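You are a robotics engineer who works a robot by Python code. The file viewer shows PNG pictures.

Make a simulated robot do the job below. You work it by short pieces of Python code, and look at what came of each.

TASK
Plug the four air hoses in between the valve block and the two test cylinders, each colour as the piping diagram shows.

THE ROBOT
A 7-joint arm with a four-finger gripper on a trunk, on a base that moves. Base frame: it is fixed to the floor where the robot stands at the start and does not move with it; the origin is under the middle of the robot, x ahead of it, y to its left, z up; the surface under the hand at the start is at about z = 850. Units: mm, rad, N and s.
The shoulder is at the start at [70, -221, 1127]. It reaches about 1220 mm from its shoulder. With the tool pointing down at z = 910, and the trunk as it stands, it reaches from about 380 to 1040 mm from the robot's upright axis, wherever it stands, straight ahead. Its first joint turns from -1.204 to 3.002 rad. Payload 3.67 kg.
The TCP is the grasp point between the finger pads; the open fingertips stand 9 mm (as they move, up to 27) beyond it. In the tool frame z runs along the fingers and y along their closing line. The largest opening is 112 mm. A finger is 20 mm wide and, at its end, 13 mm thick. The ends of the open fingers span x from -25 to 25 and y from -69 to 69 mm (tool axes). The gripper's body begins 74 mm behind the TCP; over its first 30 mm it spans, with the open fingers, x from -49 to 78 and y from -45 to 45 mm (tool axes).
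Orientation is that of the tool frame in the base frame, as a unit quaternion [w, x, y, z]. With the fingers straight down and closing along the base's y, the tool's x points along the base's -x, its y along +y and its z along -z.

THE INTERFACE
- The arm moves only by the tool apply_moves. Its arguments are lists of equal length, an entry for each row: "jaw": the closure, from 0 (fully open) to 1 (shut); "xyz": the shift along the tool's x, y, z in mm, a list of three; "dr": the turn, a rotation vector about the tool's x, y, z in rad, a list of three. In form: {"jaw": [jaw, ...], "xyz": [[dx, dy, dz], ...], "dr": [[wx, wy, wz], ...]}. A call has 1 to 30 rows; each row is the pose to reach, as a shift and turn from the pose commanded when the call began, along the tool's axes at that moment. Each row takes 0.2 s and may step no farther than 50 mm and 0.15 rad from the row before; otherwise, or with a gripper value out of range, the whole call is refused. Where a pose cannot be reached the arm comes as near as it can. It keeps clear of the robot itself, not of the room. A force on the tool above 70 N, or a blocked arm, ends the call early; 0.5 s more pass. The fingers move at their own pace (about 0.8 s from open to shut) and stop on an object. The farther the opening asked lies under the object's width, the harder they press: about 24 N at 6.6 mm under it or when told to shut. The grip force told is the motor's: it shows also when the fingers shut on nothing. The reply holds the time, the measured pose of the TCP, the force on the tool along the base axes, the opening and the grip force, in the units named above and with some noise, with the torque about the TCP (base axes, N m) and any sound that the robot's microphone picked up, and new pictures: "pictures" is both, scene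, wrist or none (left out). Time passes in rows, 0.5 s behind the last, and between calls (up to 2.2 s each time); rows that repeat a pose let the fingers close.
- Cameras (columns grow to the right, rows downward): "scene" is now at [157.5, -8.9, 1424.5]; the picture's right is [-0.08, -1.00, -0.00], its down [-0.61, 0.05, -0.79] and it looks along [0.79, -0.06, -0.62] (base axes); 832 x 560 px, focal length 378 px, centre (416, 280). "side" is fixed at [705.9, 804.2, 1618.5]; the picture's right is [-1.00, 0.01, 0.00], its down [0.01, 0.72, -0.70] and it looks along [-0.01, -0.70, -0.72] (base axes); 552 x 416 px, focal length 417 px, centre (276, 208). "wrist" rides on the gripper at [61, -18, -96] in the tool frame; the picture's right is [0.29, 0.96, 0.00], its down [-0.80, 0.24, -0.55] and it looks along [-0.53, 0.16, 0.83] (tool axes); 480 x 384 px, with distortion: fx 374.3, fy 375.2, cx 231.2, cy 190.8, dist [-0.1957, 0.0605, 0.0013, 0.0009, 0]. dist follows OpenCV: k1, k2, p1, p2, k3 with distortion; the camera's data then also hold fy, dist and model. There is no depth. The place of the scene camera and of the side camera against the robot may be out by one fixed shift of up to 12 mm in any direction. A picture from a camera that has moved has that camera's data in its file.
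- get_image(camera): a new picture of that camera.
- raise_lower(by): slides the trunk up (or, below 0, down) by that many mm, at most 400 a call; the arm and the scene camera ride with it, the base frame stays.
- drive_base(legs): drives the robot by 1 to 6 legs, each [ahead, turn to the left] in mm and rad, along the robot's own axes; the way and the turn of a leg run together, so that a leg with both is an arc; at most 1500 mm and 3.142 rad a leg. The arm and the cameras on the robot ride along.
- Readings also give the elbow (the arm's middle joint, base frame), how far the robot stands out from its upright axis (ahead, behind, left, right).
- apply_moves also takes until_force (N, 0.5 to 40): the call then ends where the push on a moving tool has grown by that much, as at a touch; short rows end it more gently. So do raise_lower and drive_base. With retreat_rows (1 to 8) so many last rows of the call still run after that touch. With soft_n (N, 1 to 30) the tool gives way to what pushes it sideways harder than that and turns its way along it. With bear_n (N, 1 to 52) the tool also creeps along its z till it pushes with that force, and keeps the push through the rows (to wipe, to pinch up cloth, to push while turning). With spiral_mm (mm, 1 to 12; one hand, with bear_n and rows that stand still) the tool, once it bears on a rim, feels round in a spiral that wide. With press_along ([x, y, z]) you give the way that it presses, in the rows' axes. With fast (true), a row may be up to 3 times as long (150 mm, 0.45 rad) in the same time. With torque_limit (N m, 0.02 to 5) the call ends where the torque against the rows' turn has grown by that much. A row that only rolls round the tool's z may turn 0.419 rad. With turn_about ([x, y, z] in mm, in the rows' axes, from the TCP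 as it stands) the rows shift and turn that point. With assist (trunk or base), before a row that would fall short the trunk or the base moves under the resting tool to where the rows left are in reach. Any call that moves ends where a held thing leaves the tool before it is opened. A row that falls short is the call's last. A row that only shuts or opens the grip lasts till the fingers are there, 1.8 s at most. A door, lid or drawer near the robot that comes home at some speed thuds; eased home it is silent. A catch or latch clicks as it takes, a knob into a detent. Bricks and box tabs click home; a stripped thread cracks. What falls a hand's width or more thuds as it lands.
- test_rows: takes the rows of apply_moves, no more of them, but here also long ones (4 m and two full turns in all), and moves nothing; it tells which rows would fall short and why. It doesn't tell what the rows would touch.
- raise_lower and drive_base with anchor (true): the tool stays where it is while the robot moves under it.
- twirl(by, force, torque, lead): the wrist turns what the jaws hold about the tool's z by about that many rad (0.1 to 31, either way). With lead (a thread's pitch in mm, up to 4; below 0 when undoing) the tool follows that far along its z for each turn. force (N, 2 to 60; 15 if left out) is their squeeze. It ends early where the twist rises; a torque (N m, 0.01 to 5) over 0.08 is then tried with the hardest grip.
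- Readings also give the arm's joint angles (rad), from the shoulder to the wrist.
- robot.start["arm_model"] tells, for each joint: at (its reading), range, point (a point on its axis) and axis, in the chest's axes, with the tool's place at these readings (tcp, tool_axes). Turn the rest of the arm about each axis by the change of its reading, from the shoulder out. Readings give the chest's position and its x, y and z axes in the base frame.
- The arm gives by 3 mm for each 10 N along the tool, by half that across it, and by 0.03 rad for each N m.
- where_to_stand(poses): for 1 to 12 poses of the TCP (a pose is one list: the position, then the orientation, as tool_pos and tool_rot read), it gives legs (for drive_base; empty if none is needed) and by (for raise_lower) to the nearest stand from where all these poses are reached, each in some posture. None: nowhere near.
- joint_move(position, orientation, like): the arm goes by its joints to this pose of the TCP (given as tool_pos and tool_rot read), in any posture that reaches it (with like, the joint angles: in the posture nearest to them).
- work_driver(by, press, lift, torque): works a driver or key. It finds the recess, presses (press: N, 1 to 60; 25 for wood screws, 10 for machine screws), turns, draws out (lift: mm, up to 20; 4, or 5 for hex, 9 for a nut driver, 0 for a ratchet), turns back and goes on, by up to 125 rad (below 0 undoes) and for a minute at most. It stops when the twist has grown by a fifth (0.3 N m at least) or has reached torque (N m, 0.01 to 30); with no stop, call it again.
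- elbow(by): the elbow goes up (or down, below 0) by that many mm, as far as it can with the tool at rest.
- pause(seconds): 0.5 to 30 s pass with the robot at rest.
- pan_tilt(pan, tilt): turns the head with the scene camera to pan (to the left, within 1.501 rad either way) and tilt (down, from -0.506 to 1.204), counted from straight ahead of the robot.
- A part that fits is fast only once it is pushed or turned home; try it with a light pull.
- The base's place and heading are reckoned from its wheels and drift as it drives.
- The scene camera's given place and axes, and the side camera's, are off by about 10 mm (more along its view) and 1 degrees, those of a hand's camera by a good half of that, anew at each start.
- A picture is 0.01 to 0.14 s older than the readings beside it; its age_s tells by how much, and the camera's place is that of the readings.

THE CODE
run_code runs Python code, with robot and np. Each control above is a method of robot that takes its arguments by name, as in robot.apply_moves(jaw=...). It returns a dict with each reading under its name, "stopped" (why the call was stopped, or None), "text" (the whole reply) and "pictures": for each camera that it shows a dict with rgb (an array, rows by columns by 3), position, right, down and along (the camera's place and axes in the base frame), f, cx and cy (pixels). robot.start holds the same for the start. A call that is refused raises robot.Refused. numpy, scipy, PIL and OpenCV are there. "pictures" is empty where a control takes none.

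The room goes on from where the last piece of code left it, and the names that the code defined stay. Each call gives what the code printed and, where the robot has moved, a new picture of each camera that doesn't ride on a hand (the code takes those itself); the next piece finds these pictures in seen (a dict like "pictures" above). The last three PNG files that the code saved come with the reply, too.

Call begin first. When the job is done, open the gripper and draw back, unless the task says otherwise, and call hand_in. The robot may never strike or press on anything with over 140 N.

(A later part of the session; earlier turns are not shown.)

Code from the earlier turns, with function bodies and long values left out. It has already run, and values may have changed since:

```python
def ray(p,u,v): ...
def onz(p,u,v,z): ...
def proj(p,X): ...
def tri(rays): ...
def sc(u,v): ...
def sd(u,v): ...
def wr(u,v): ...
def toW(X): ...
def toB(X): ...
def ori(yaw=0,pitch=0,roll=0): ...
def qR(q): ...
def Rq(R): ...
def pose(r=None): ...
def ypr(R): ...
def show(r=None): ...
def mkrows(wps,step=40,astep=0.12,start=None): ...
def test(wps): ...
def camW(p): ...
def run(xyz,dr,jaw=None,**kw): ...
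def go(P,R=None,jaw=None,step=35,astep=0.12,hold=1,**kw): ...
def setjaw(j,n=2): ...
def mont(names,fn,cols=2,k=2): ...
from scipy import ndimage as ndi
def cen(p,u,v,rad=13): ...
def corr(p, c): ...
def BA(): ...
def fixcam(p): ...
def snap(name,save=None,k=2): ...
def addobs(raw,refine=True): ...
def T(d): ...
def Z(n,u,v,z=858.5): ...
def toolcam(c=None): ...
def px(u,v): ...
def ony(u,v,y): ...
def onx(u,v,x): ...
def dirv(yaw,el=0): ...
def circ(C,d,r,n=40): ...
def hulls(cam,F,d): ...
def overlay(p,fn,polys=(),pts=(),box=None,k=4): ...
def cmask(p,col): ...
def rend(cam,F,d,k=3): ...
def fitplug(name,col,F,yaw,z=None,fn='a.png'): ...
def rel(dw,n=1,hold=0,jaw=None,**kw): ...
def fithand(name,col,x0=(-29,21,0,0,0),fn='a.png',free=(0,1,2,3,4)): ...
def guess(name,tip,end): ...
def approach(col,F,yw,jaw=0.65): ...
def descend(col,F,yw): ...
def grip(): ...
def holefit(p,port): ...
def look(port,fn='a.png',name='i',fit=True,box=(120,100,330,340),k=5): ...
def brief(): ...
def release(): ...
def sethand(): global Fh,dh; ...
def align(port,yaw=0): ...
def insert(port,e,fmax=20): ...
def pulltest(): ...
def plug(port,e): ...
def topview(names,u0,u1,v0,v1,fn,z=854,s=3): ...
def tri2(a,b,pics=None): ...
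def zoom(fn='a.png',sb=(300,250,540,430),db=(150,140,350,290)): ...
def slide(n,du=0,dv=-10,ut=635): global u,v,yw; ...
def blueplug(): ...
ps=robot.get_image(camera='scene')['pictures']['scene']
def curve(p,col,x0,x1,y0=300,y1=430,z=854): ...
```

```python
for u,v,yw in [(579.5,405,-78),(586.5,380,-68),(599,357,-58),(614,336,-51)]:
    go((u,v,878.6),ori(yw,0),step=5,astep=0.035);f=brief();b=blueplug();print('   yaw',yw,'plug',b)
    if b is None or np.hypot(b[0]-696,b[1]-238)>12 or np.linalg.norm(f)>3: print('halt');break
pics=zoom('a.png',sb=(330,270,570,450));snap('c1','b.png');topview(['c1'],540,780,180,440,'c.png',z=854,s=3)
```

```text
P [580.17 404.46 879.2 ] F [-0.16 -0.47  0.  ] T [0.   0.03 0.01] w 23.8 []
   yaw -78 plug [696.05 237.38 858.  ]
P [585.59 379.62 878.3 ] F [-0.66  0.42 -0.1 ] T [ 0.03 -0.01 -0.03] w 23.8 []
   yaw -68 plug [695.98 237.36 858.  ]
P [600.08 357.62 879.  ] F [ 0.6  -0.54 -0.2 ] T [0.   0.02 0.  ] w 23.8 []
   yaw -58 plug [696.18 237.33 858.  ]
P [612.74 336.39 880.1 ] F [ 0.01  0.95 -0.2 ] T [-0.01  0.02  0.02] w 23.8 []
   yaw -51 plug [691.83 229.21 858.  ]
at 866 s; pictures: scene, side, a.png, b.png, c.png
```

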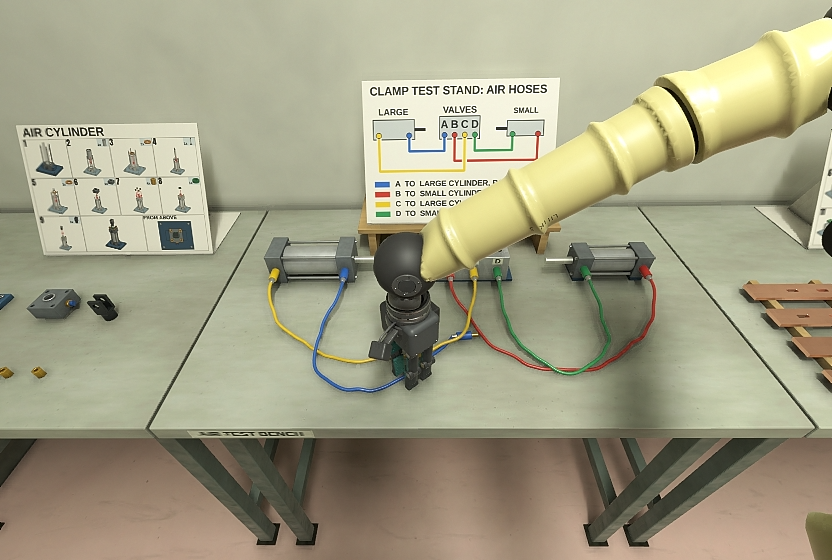

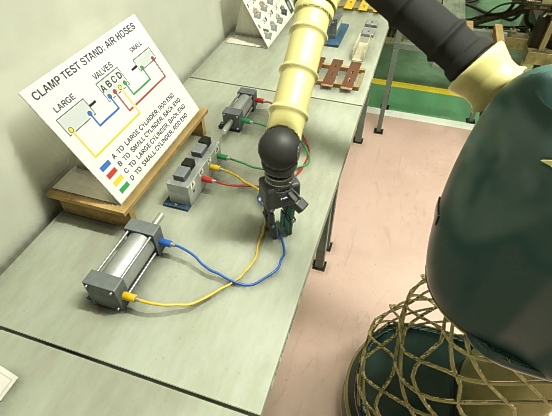

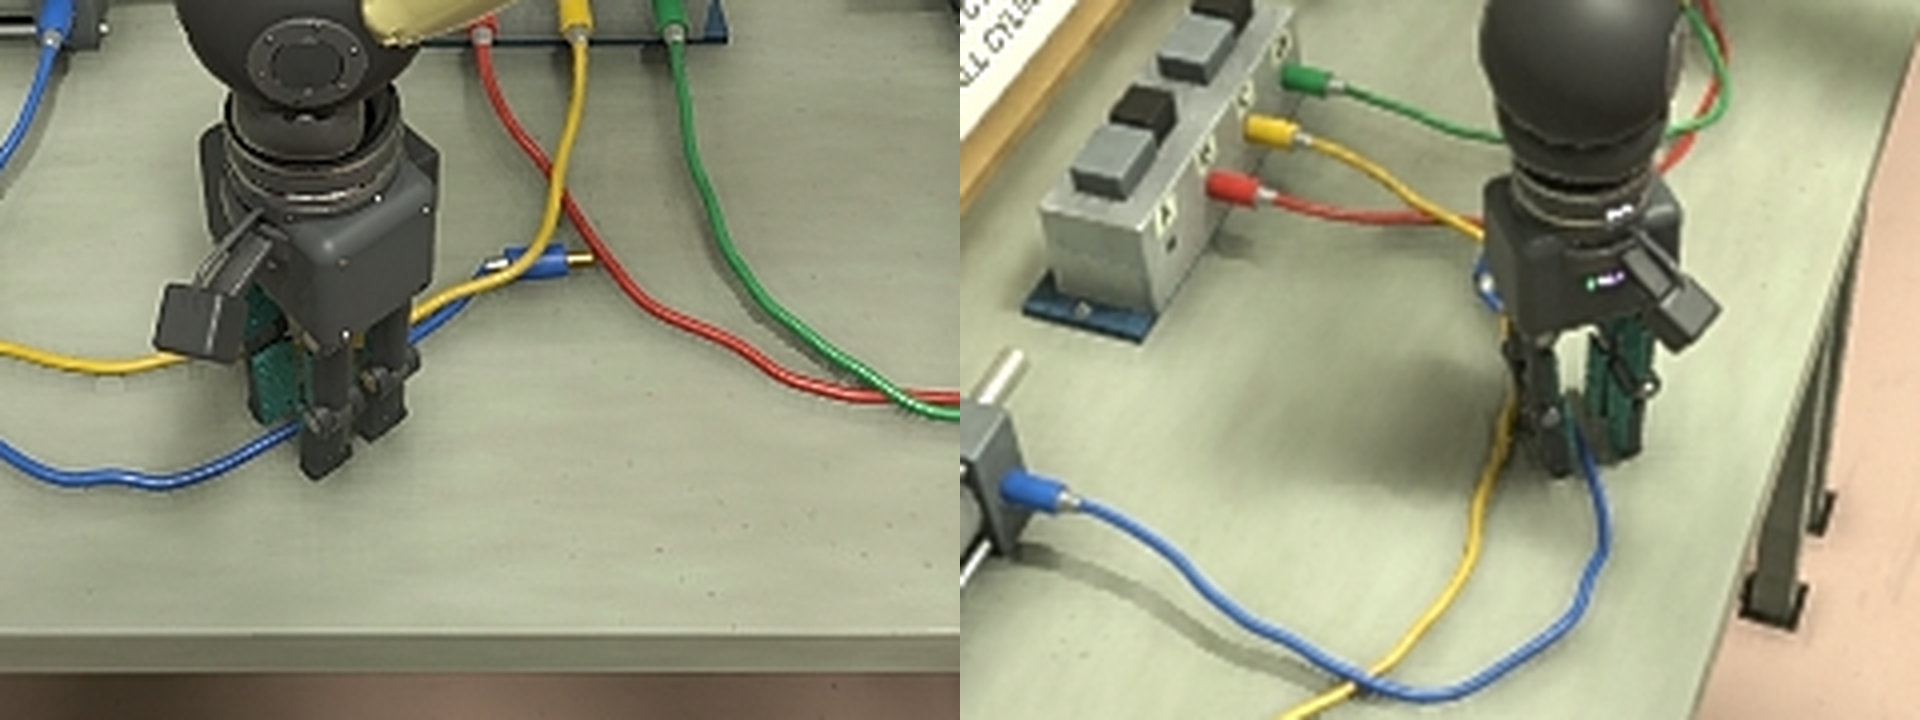

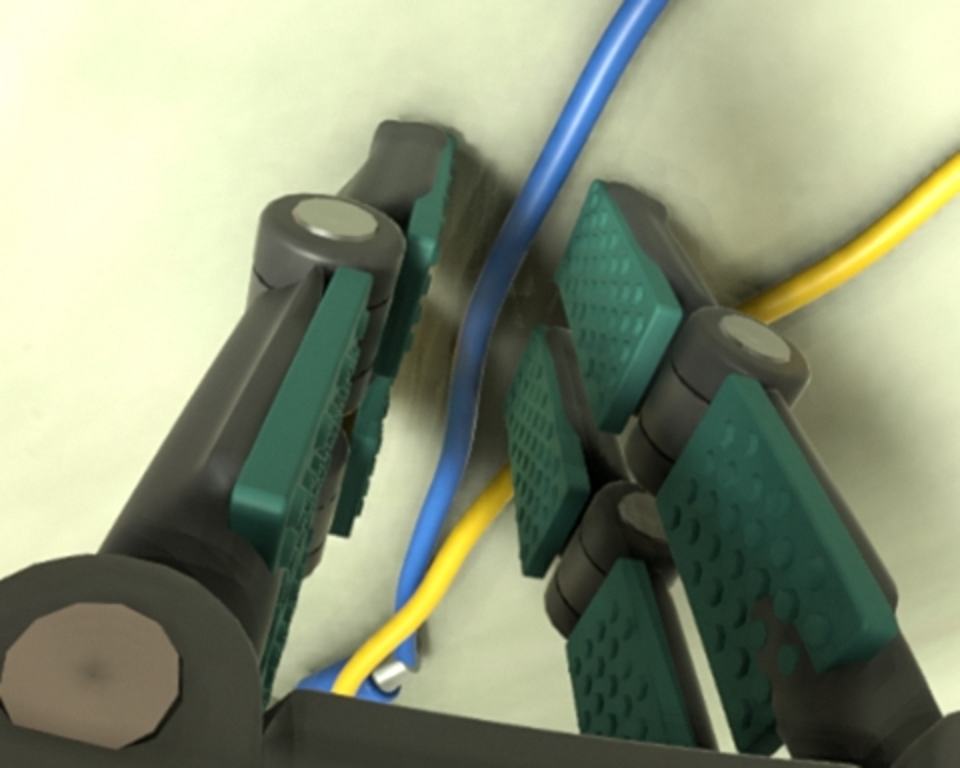

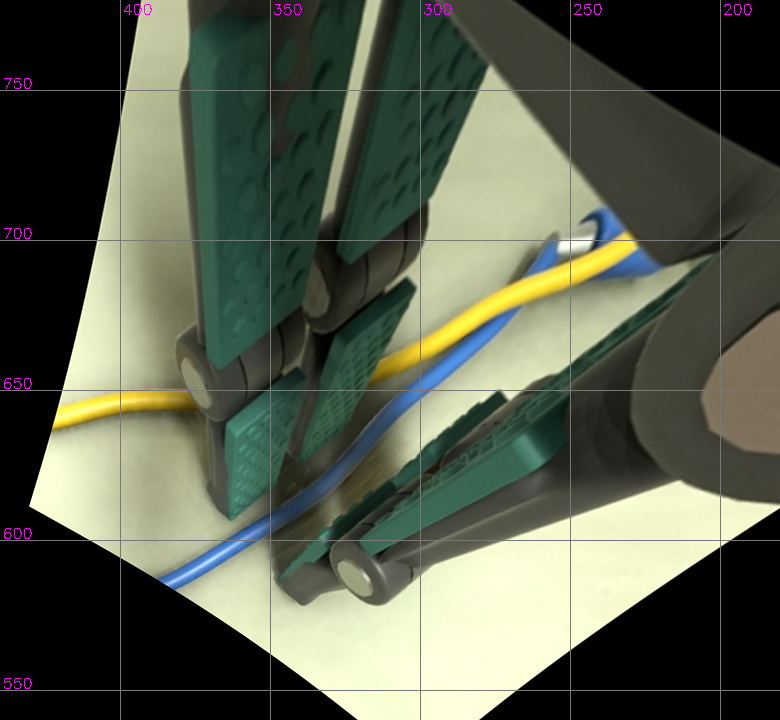

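```python
for u,v,yw in [(630,320,-48),(646,304,-47)]:
    go((u,v,878.3),ori(yw,0),step=4,astep=0.035);f=brief();b=blueplug();print('   yaw',yw,'plug',b)
    if np.linalg.norm(f)>3: print('halt');break
pics=zoom('a.png',sb=(330,270,570,450));snap('c1','b.png');topview(['c1'],560,800,160,420,'c.png',z=854,s=3)
```

```text
P [631.19 319.35 878.3 ] F [-0.72  0.29  1.5 ] T [ 0.04 -0.01  0.02] w 23.8 []
   yaw -48 plug [695.44 233.08 858.  ]
P [644.26 304.66 877.2 ] F [-1.1  0.8  0.9] T [ 0.04 -0.01  0.04] w 23.8 []
   yaw -47 plug [642.5  295.51 858.  ]
at 870 s; pictures: scene, side, a.png, b.png, c.png
```

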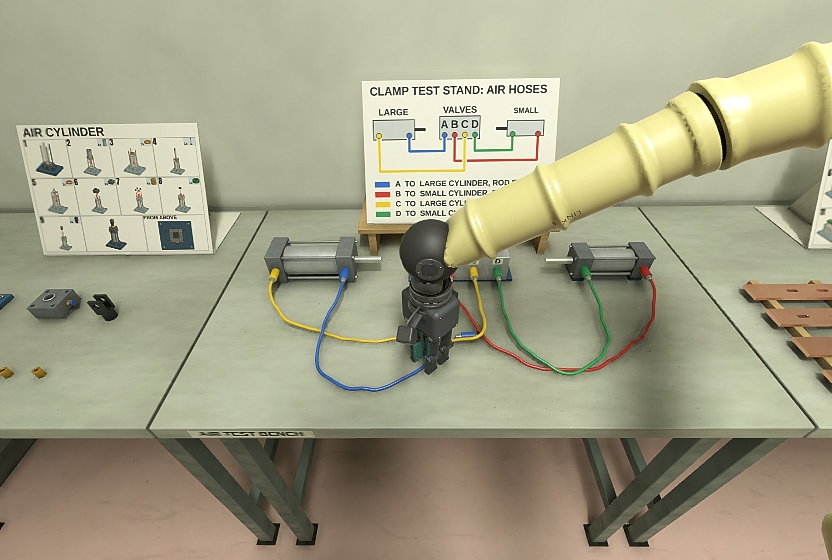

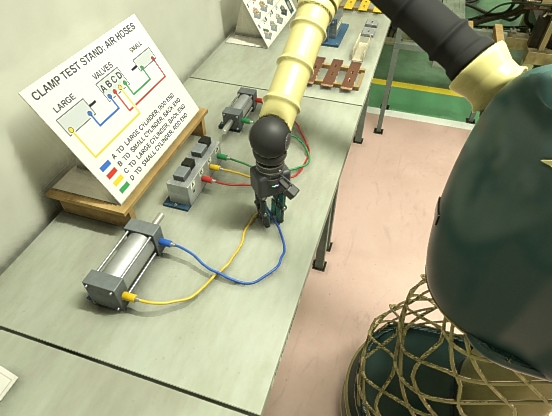

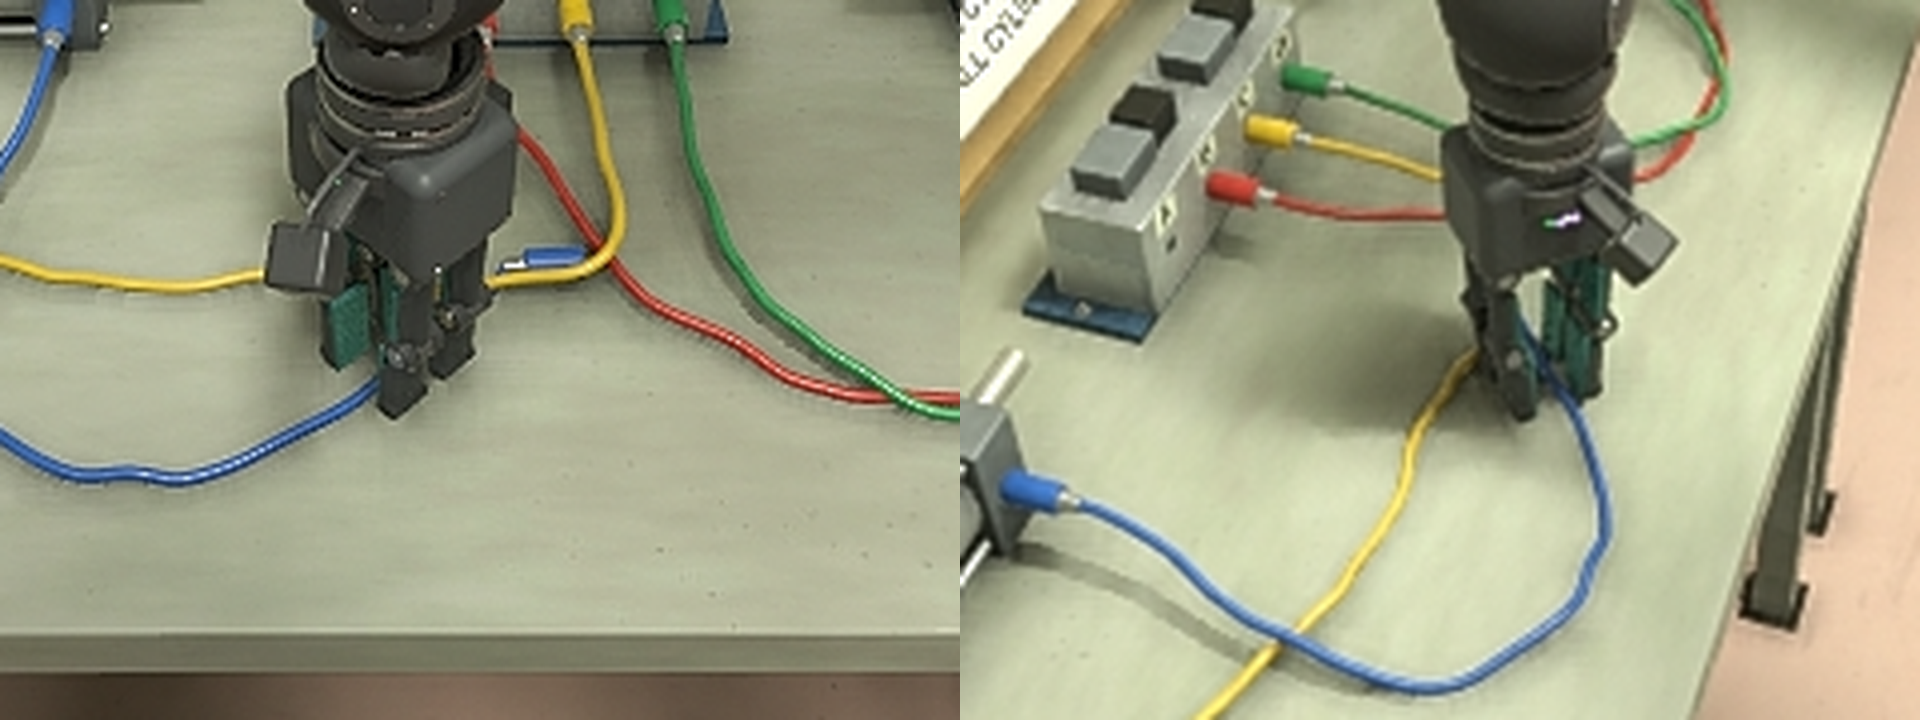

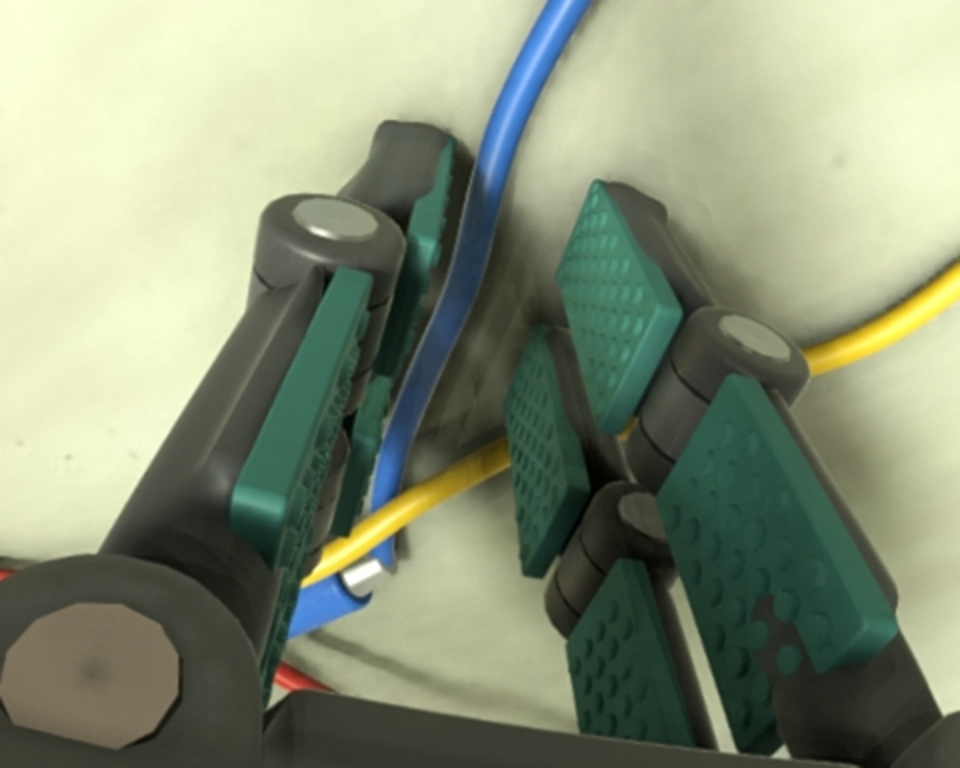

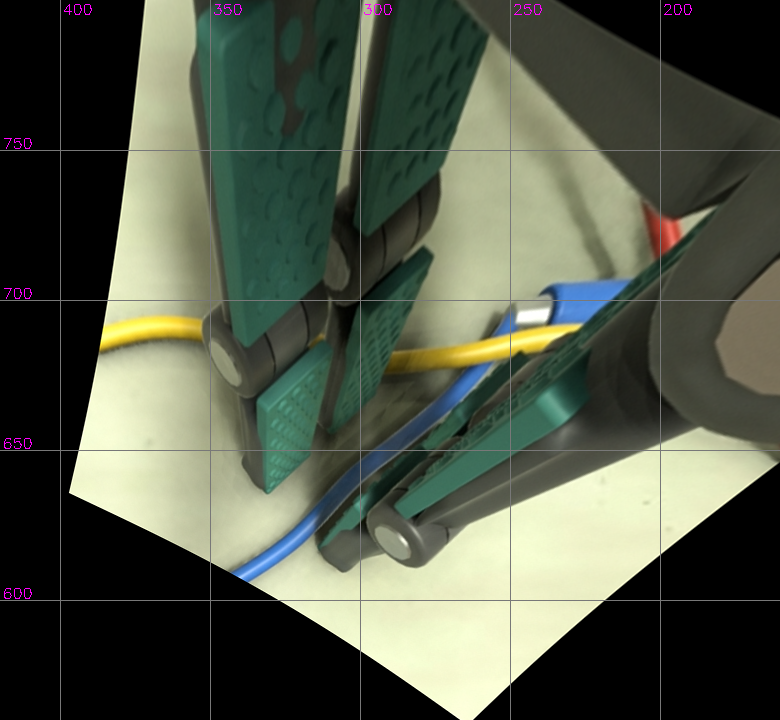

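```python
go((641,300,878.6),ori(-47,0),jaw=0.87,step=2,astep=0.035)
setjaw(0.975,3);show()
rel((0,0,2),n=1)
for u,v,yw in [(625,318,-50),(608,337,-56),(592,356,-63)]:
    go((u,v,880.6),ori(yw,0),step=4,astep=0.035);f=brief();b=blueplug();print('   yaw',yw,'plug',b)
    if np.linalg.norm(f)>3: print('halt');break
pics=zoom('a.png',sb=(330,270,570,450));snap('c1','b.png');topview(['c1'],540,780,180,440,'c.png',z=854,s=3)
```

```text
t 871.6 P [642.86 300.21 876.6 ] ypr [-46.98  -0.17  -0.38] F [-0.09  0.6   0.  ] T [ 0.    0.05 -0.02] w 6.0 ff 9.8 q [2.082, 0.48, 0.946, 2.175, 1.78, 1.033, -0.831] stop None
   >> ['mean force: [-0.51, 0.4, 0.39]', "joints allow a turn about the tool's z of: [4.538, -2.094]"]
P [625.43 318.95 882.2 ] F [ 0.1   0.03 -0.2 ] T [-0.01  0.05  0.01] w 6.1 []
   yaw -50 plug None
P [608.44 336.99 880.6 ] F [-0.86 -0.59  0.2 ] T [ 0.   -0.01  0.  ] w 6.1 []
   yaw -56 plug None
P [592.4  355.34 879.4 ] F [ 0.42  0.66 -1.2 ] T [ 0.02  0.03 -0.03] w 6.1 []
   yaw -63 plug [650.11 285.36 858.  ]
at 881 s; pictures: scene, side, a.png, b.png, c.png
```

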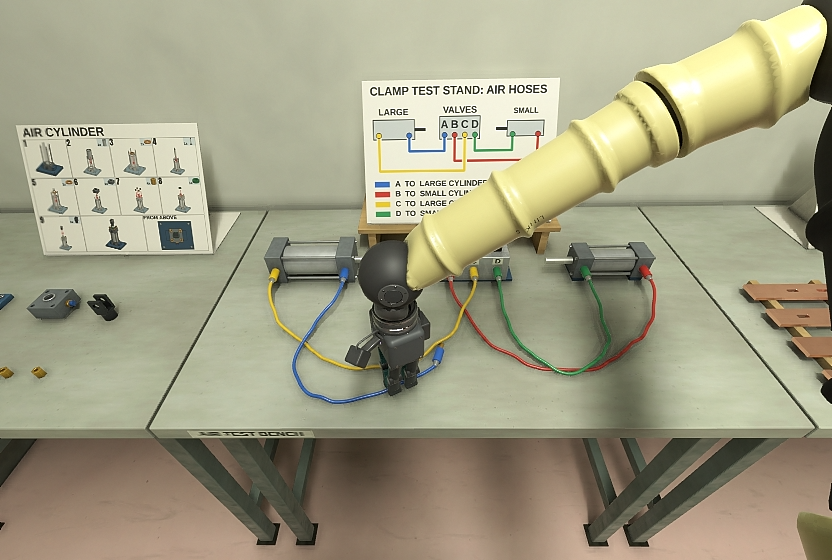

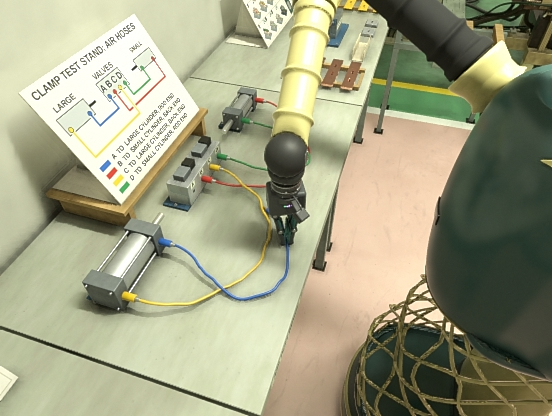

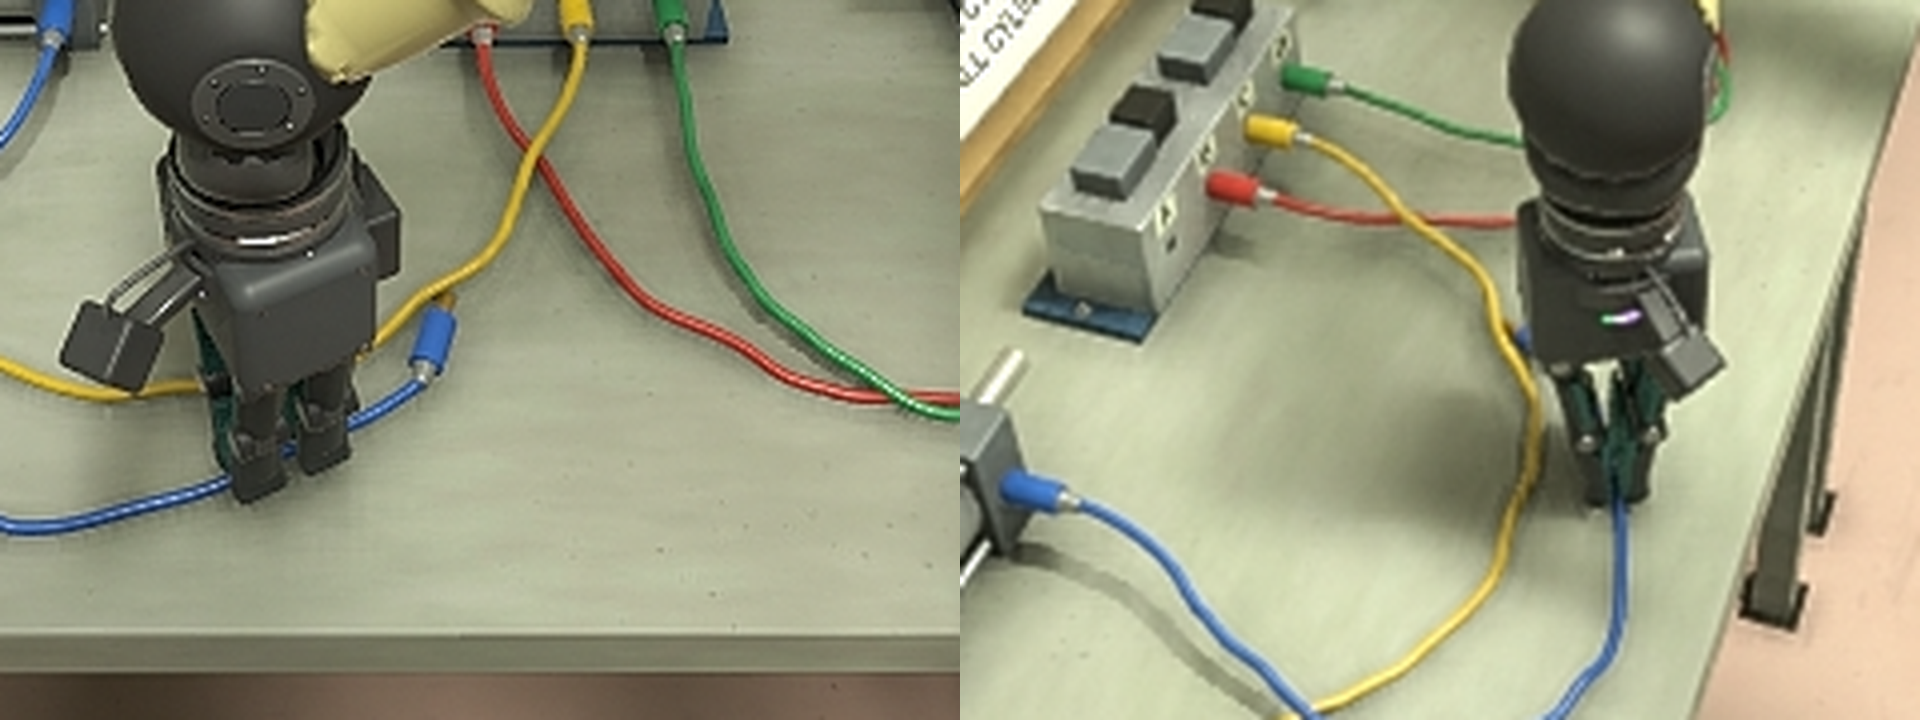

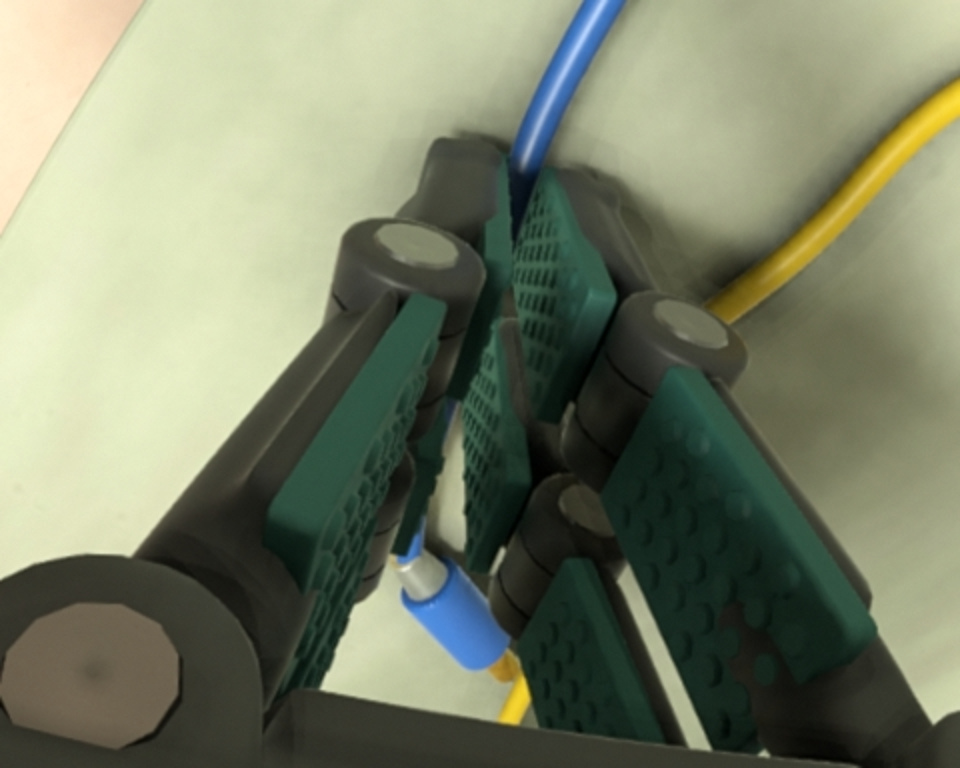

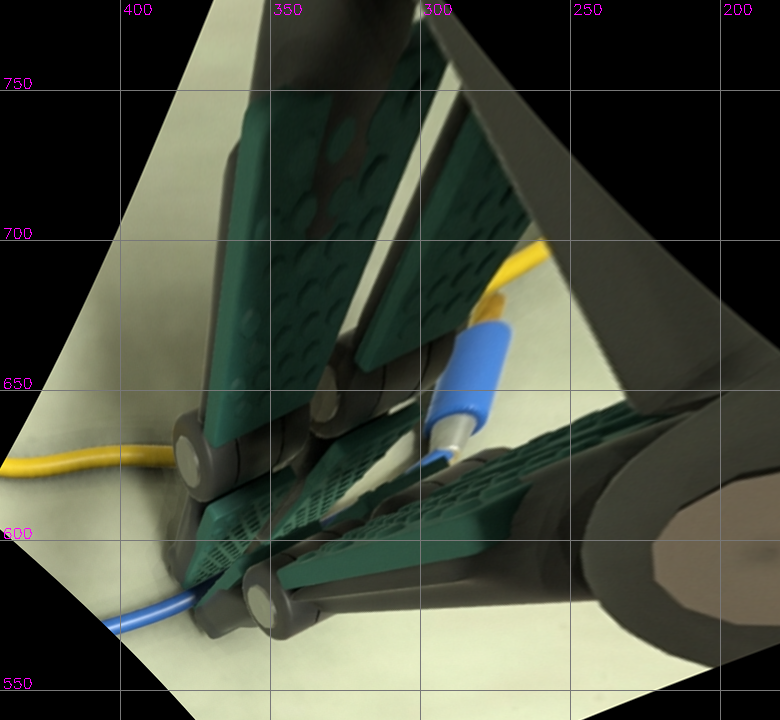

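```python
for u,v,yw in [(584,335,-60),(580,312,-56),(580,290,-52)]:
    go((u,v,880.),ori(yw,0),step=4,astep=0.035);f=brief();b=blueplug();print('   yaw',yw,'plug',b)
    if np.linalg.norm(f)>3: print('halt');break
pics=zoom('a.png',sb=(330,270,570,450));snap('c1','b.png');topview(['c1'],520,760,120,380,'c.png',z=856,s=3)
```

```text
P [583.29 335.47 881.4 ] F [ 0.06 -0.19  0.2 ] T [ 0.03 -0.02 -0.02] w 5.9 []
   yaw -60 plug [644.14 267.28 858.  ]
P [579.54 311.02 880.1 ] F [-0.6  -0.09  0.3 ] T [ 0.02  0.02 -0.02] w 5.9 []
   yaw -56 plug [644.83 246.38 858.  ]
P [580.46 291.97 878.  ] F [0.07 0.76 0.4 ] T [ 0.03  0.04 -0.01] w 5.9 []
   yaw -52 plug [648.65 225.34 858.  ]
at 888 s; pictures: scene, side, a.png, b.png, c.png
```

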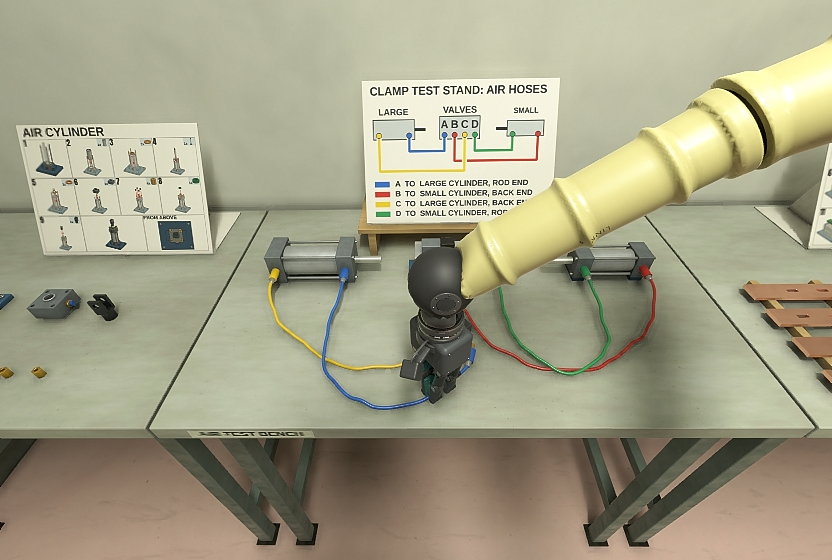

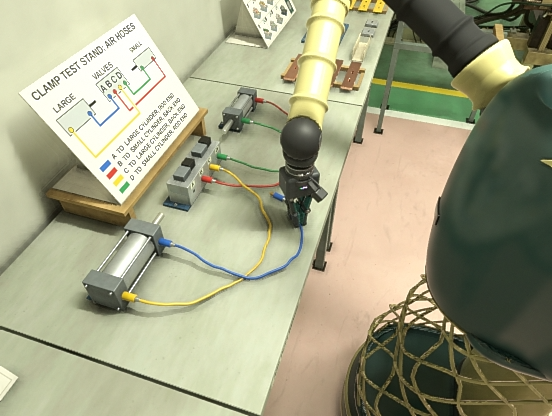

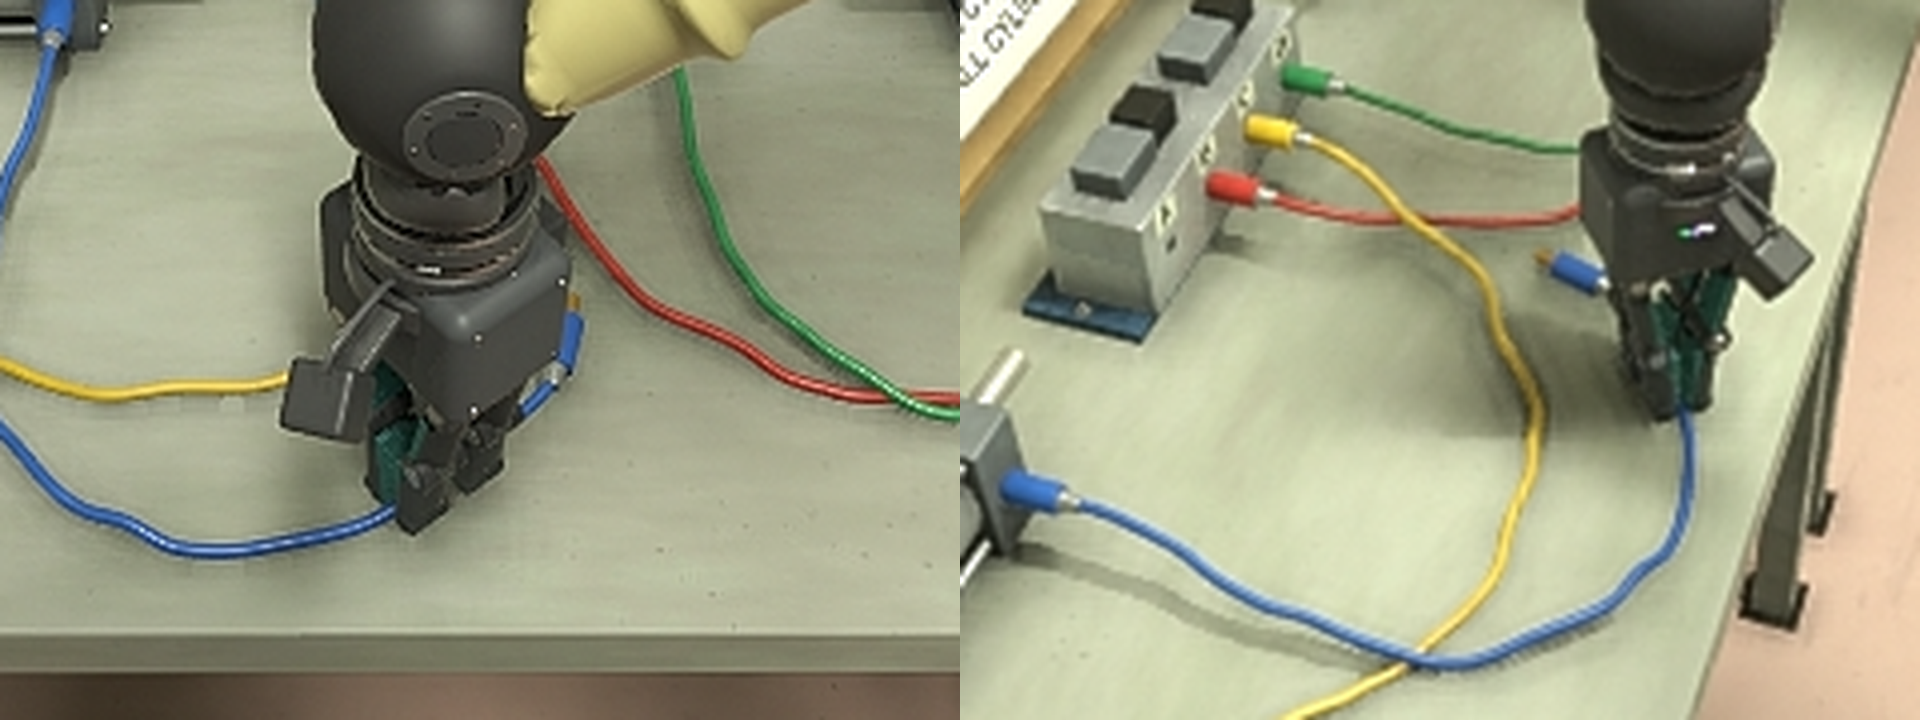

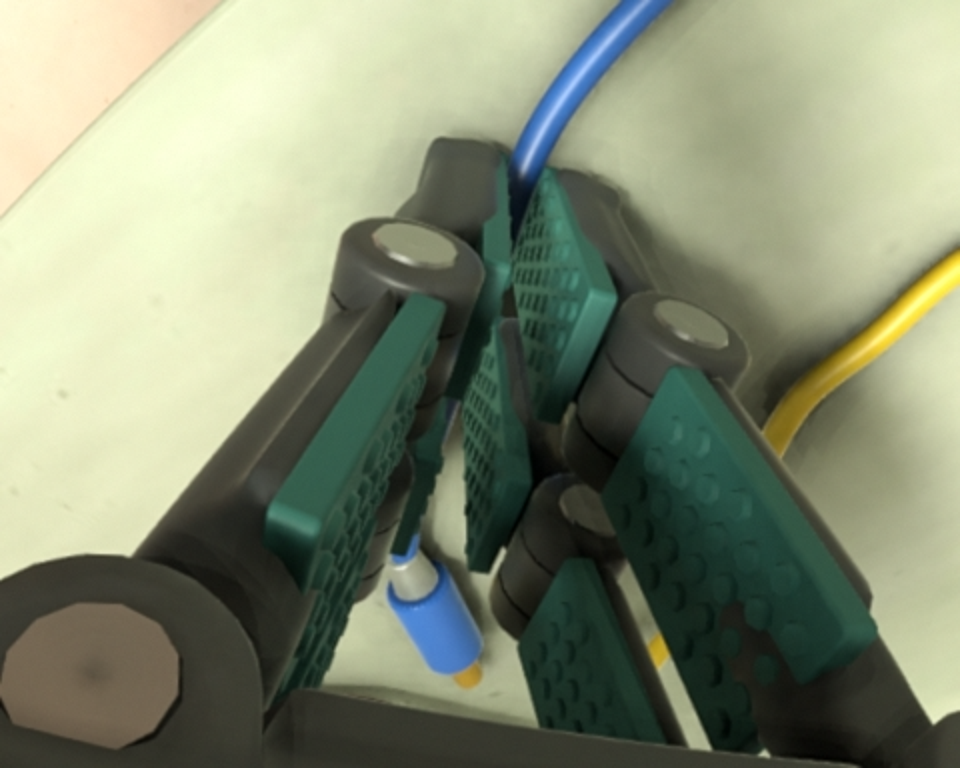

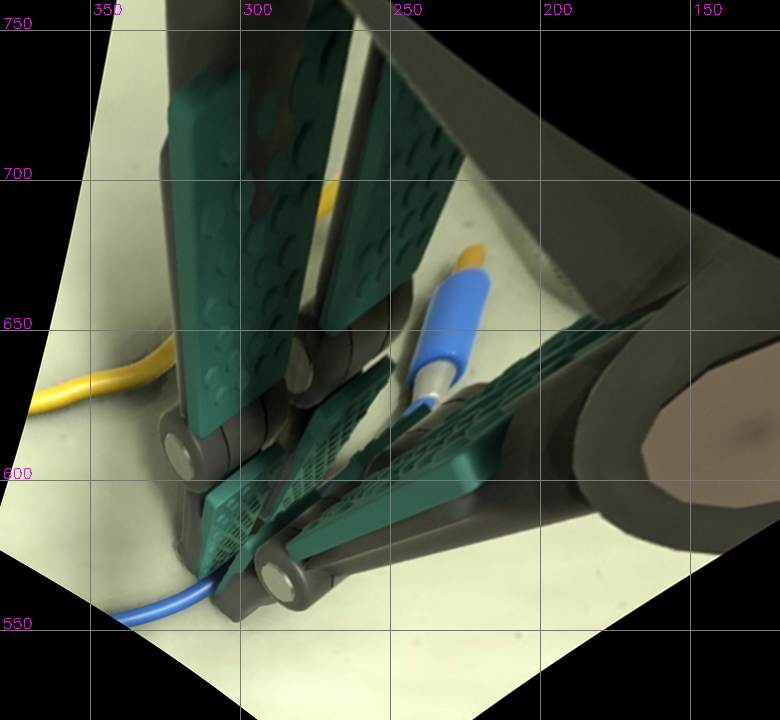

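```python
n_=np.array([0.79,0.62]);c=np.array([580.5,291.])
for w,sh in [(14,3),(22,6),(32,10)]:
    go(np.r_[c+n_*sh,878.4],ori(-54,0),jaw=1-w/112,step=2,astep=0.035);f=brief();b=blueplug();print('   plug',b)
pics=zoom('a.png',sb=(330,270,570,450));snap('c1','b.png');topview(['c1'],520,760,120,380,'c.png',z=856,s=3)
```

```text
P [582.04 291.33 880.  ] F [ 0.57 -0.13  0.9 ] T [ 0.02  0.01 -0.03] w 14.0 []
   plug [638.9  210.11 858.  ]
P [586.31 295.97 878.6 ] F [ 0.79 -0.16 -0.5 ] T [-0.03 -0.01 -0.03] w 21.7 []
   plug [633.07 198.06 858.  ]
P [588.75 296.24 877.8 ] F [-0.86 -0.28 -0.6 ] T [ 0.    0.02 -0.03] w 32.0 []
   plug [630.43 193.34 858.  ]
at 892 s; pictures: scene, side, a.png, b.png, c.png
```

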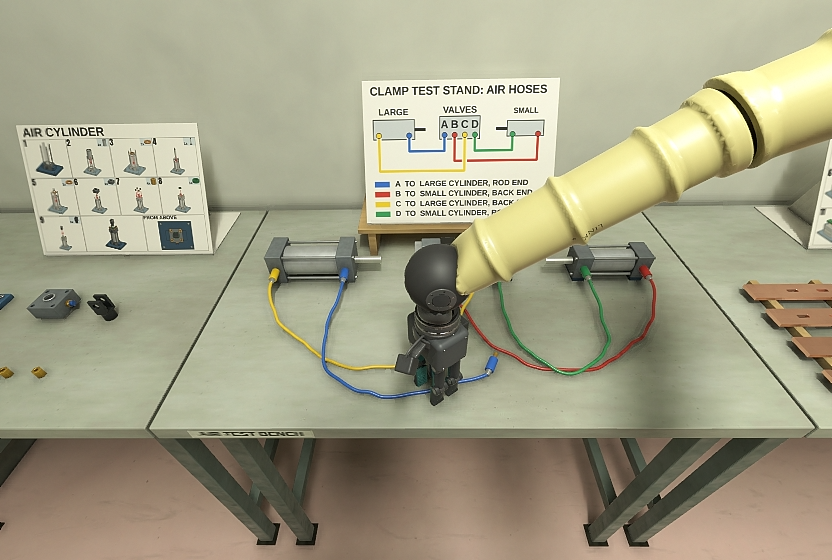

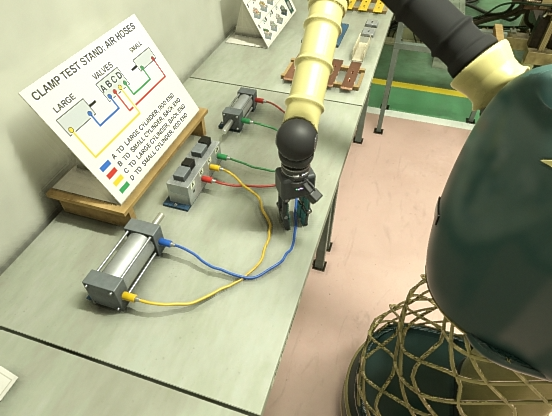

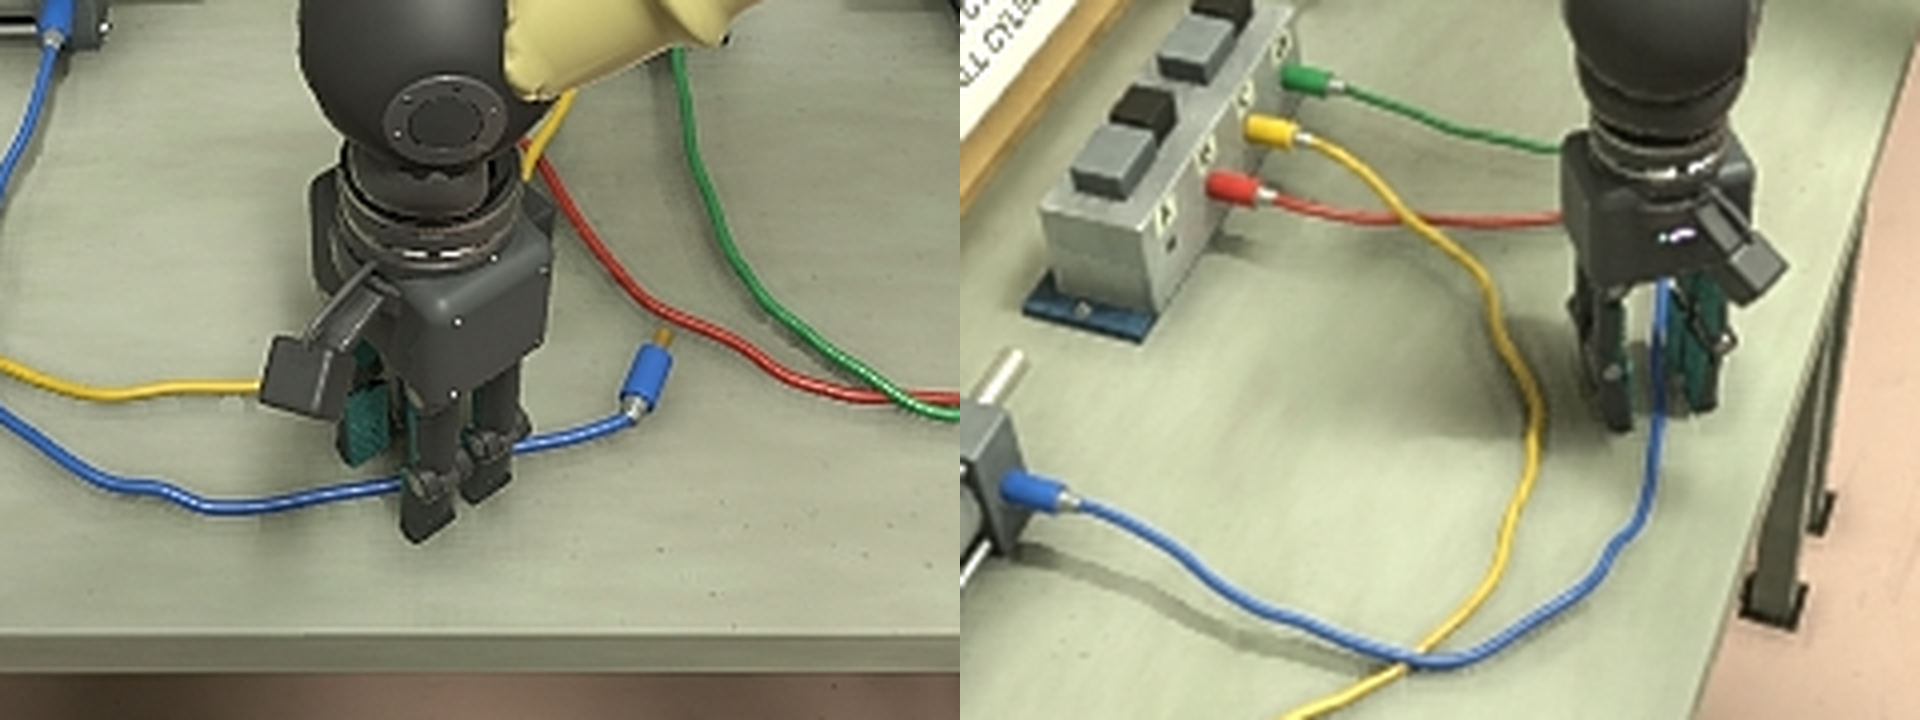

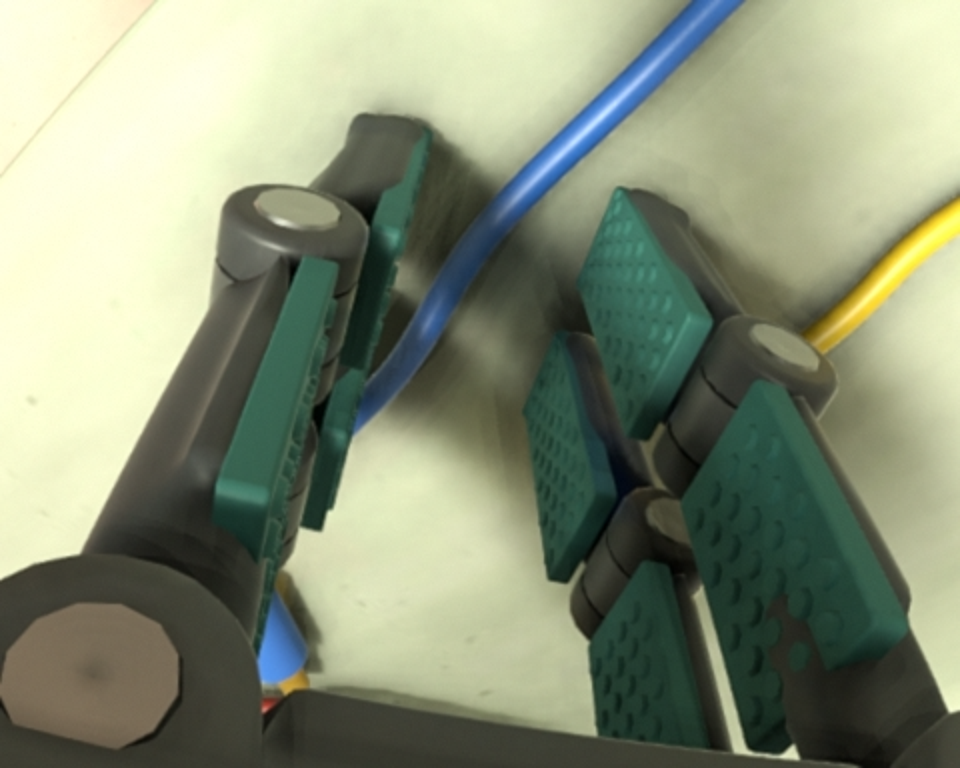

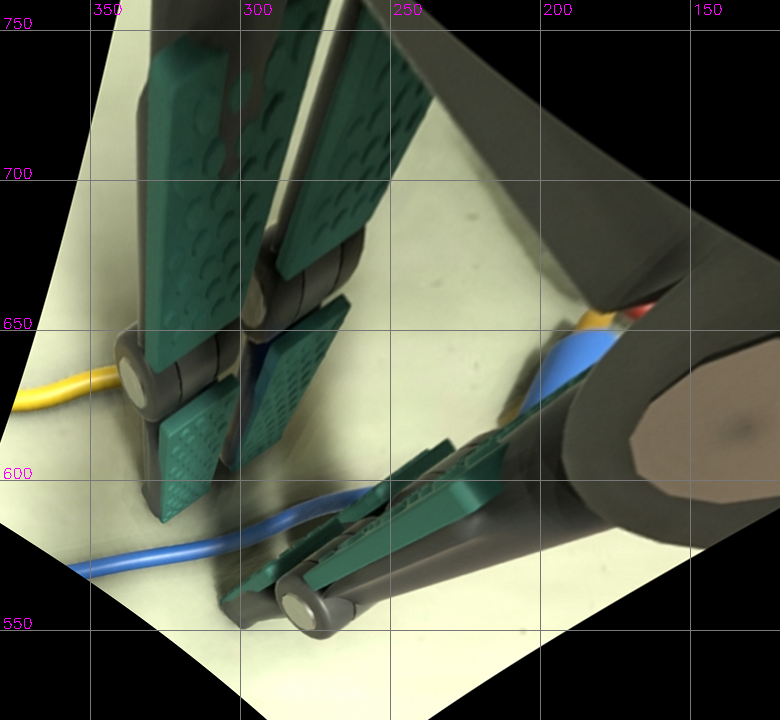

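```python
for u,v,yw,w in [(592.2,269.6,-54,32),(597.9,245.8,-54,37)]:
    go((u,v,878.3),ori(yw,0),jaw=1-w/112,step=4,astep=0.035);f=brief();b=blueplug();print('   plug',b)
pics=zoom('a.png',sb=(380,270,620,450));snap('c1','b.png');topview(['c1'],520,740,100,340,'c.png',z=857,s=3)
```

```text
P [592.33 270.59 877.6 ] F [-0.76  0.07  0.1 ] T [ 0.02 -0.   -0.01] w 32.0 []
   plug [617.82 165.22 858.  ]
P [597.45 243.76 879.2 ] F [-0.21  0.98 -0.4 ] T [0.04 0.01 0.01] w 37.3 []
   plug [611.98 144.64 858.  ]
at 896 s; pictures: scene, side, a.png, b.png, c.png
```

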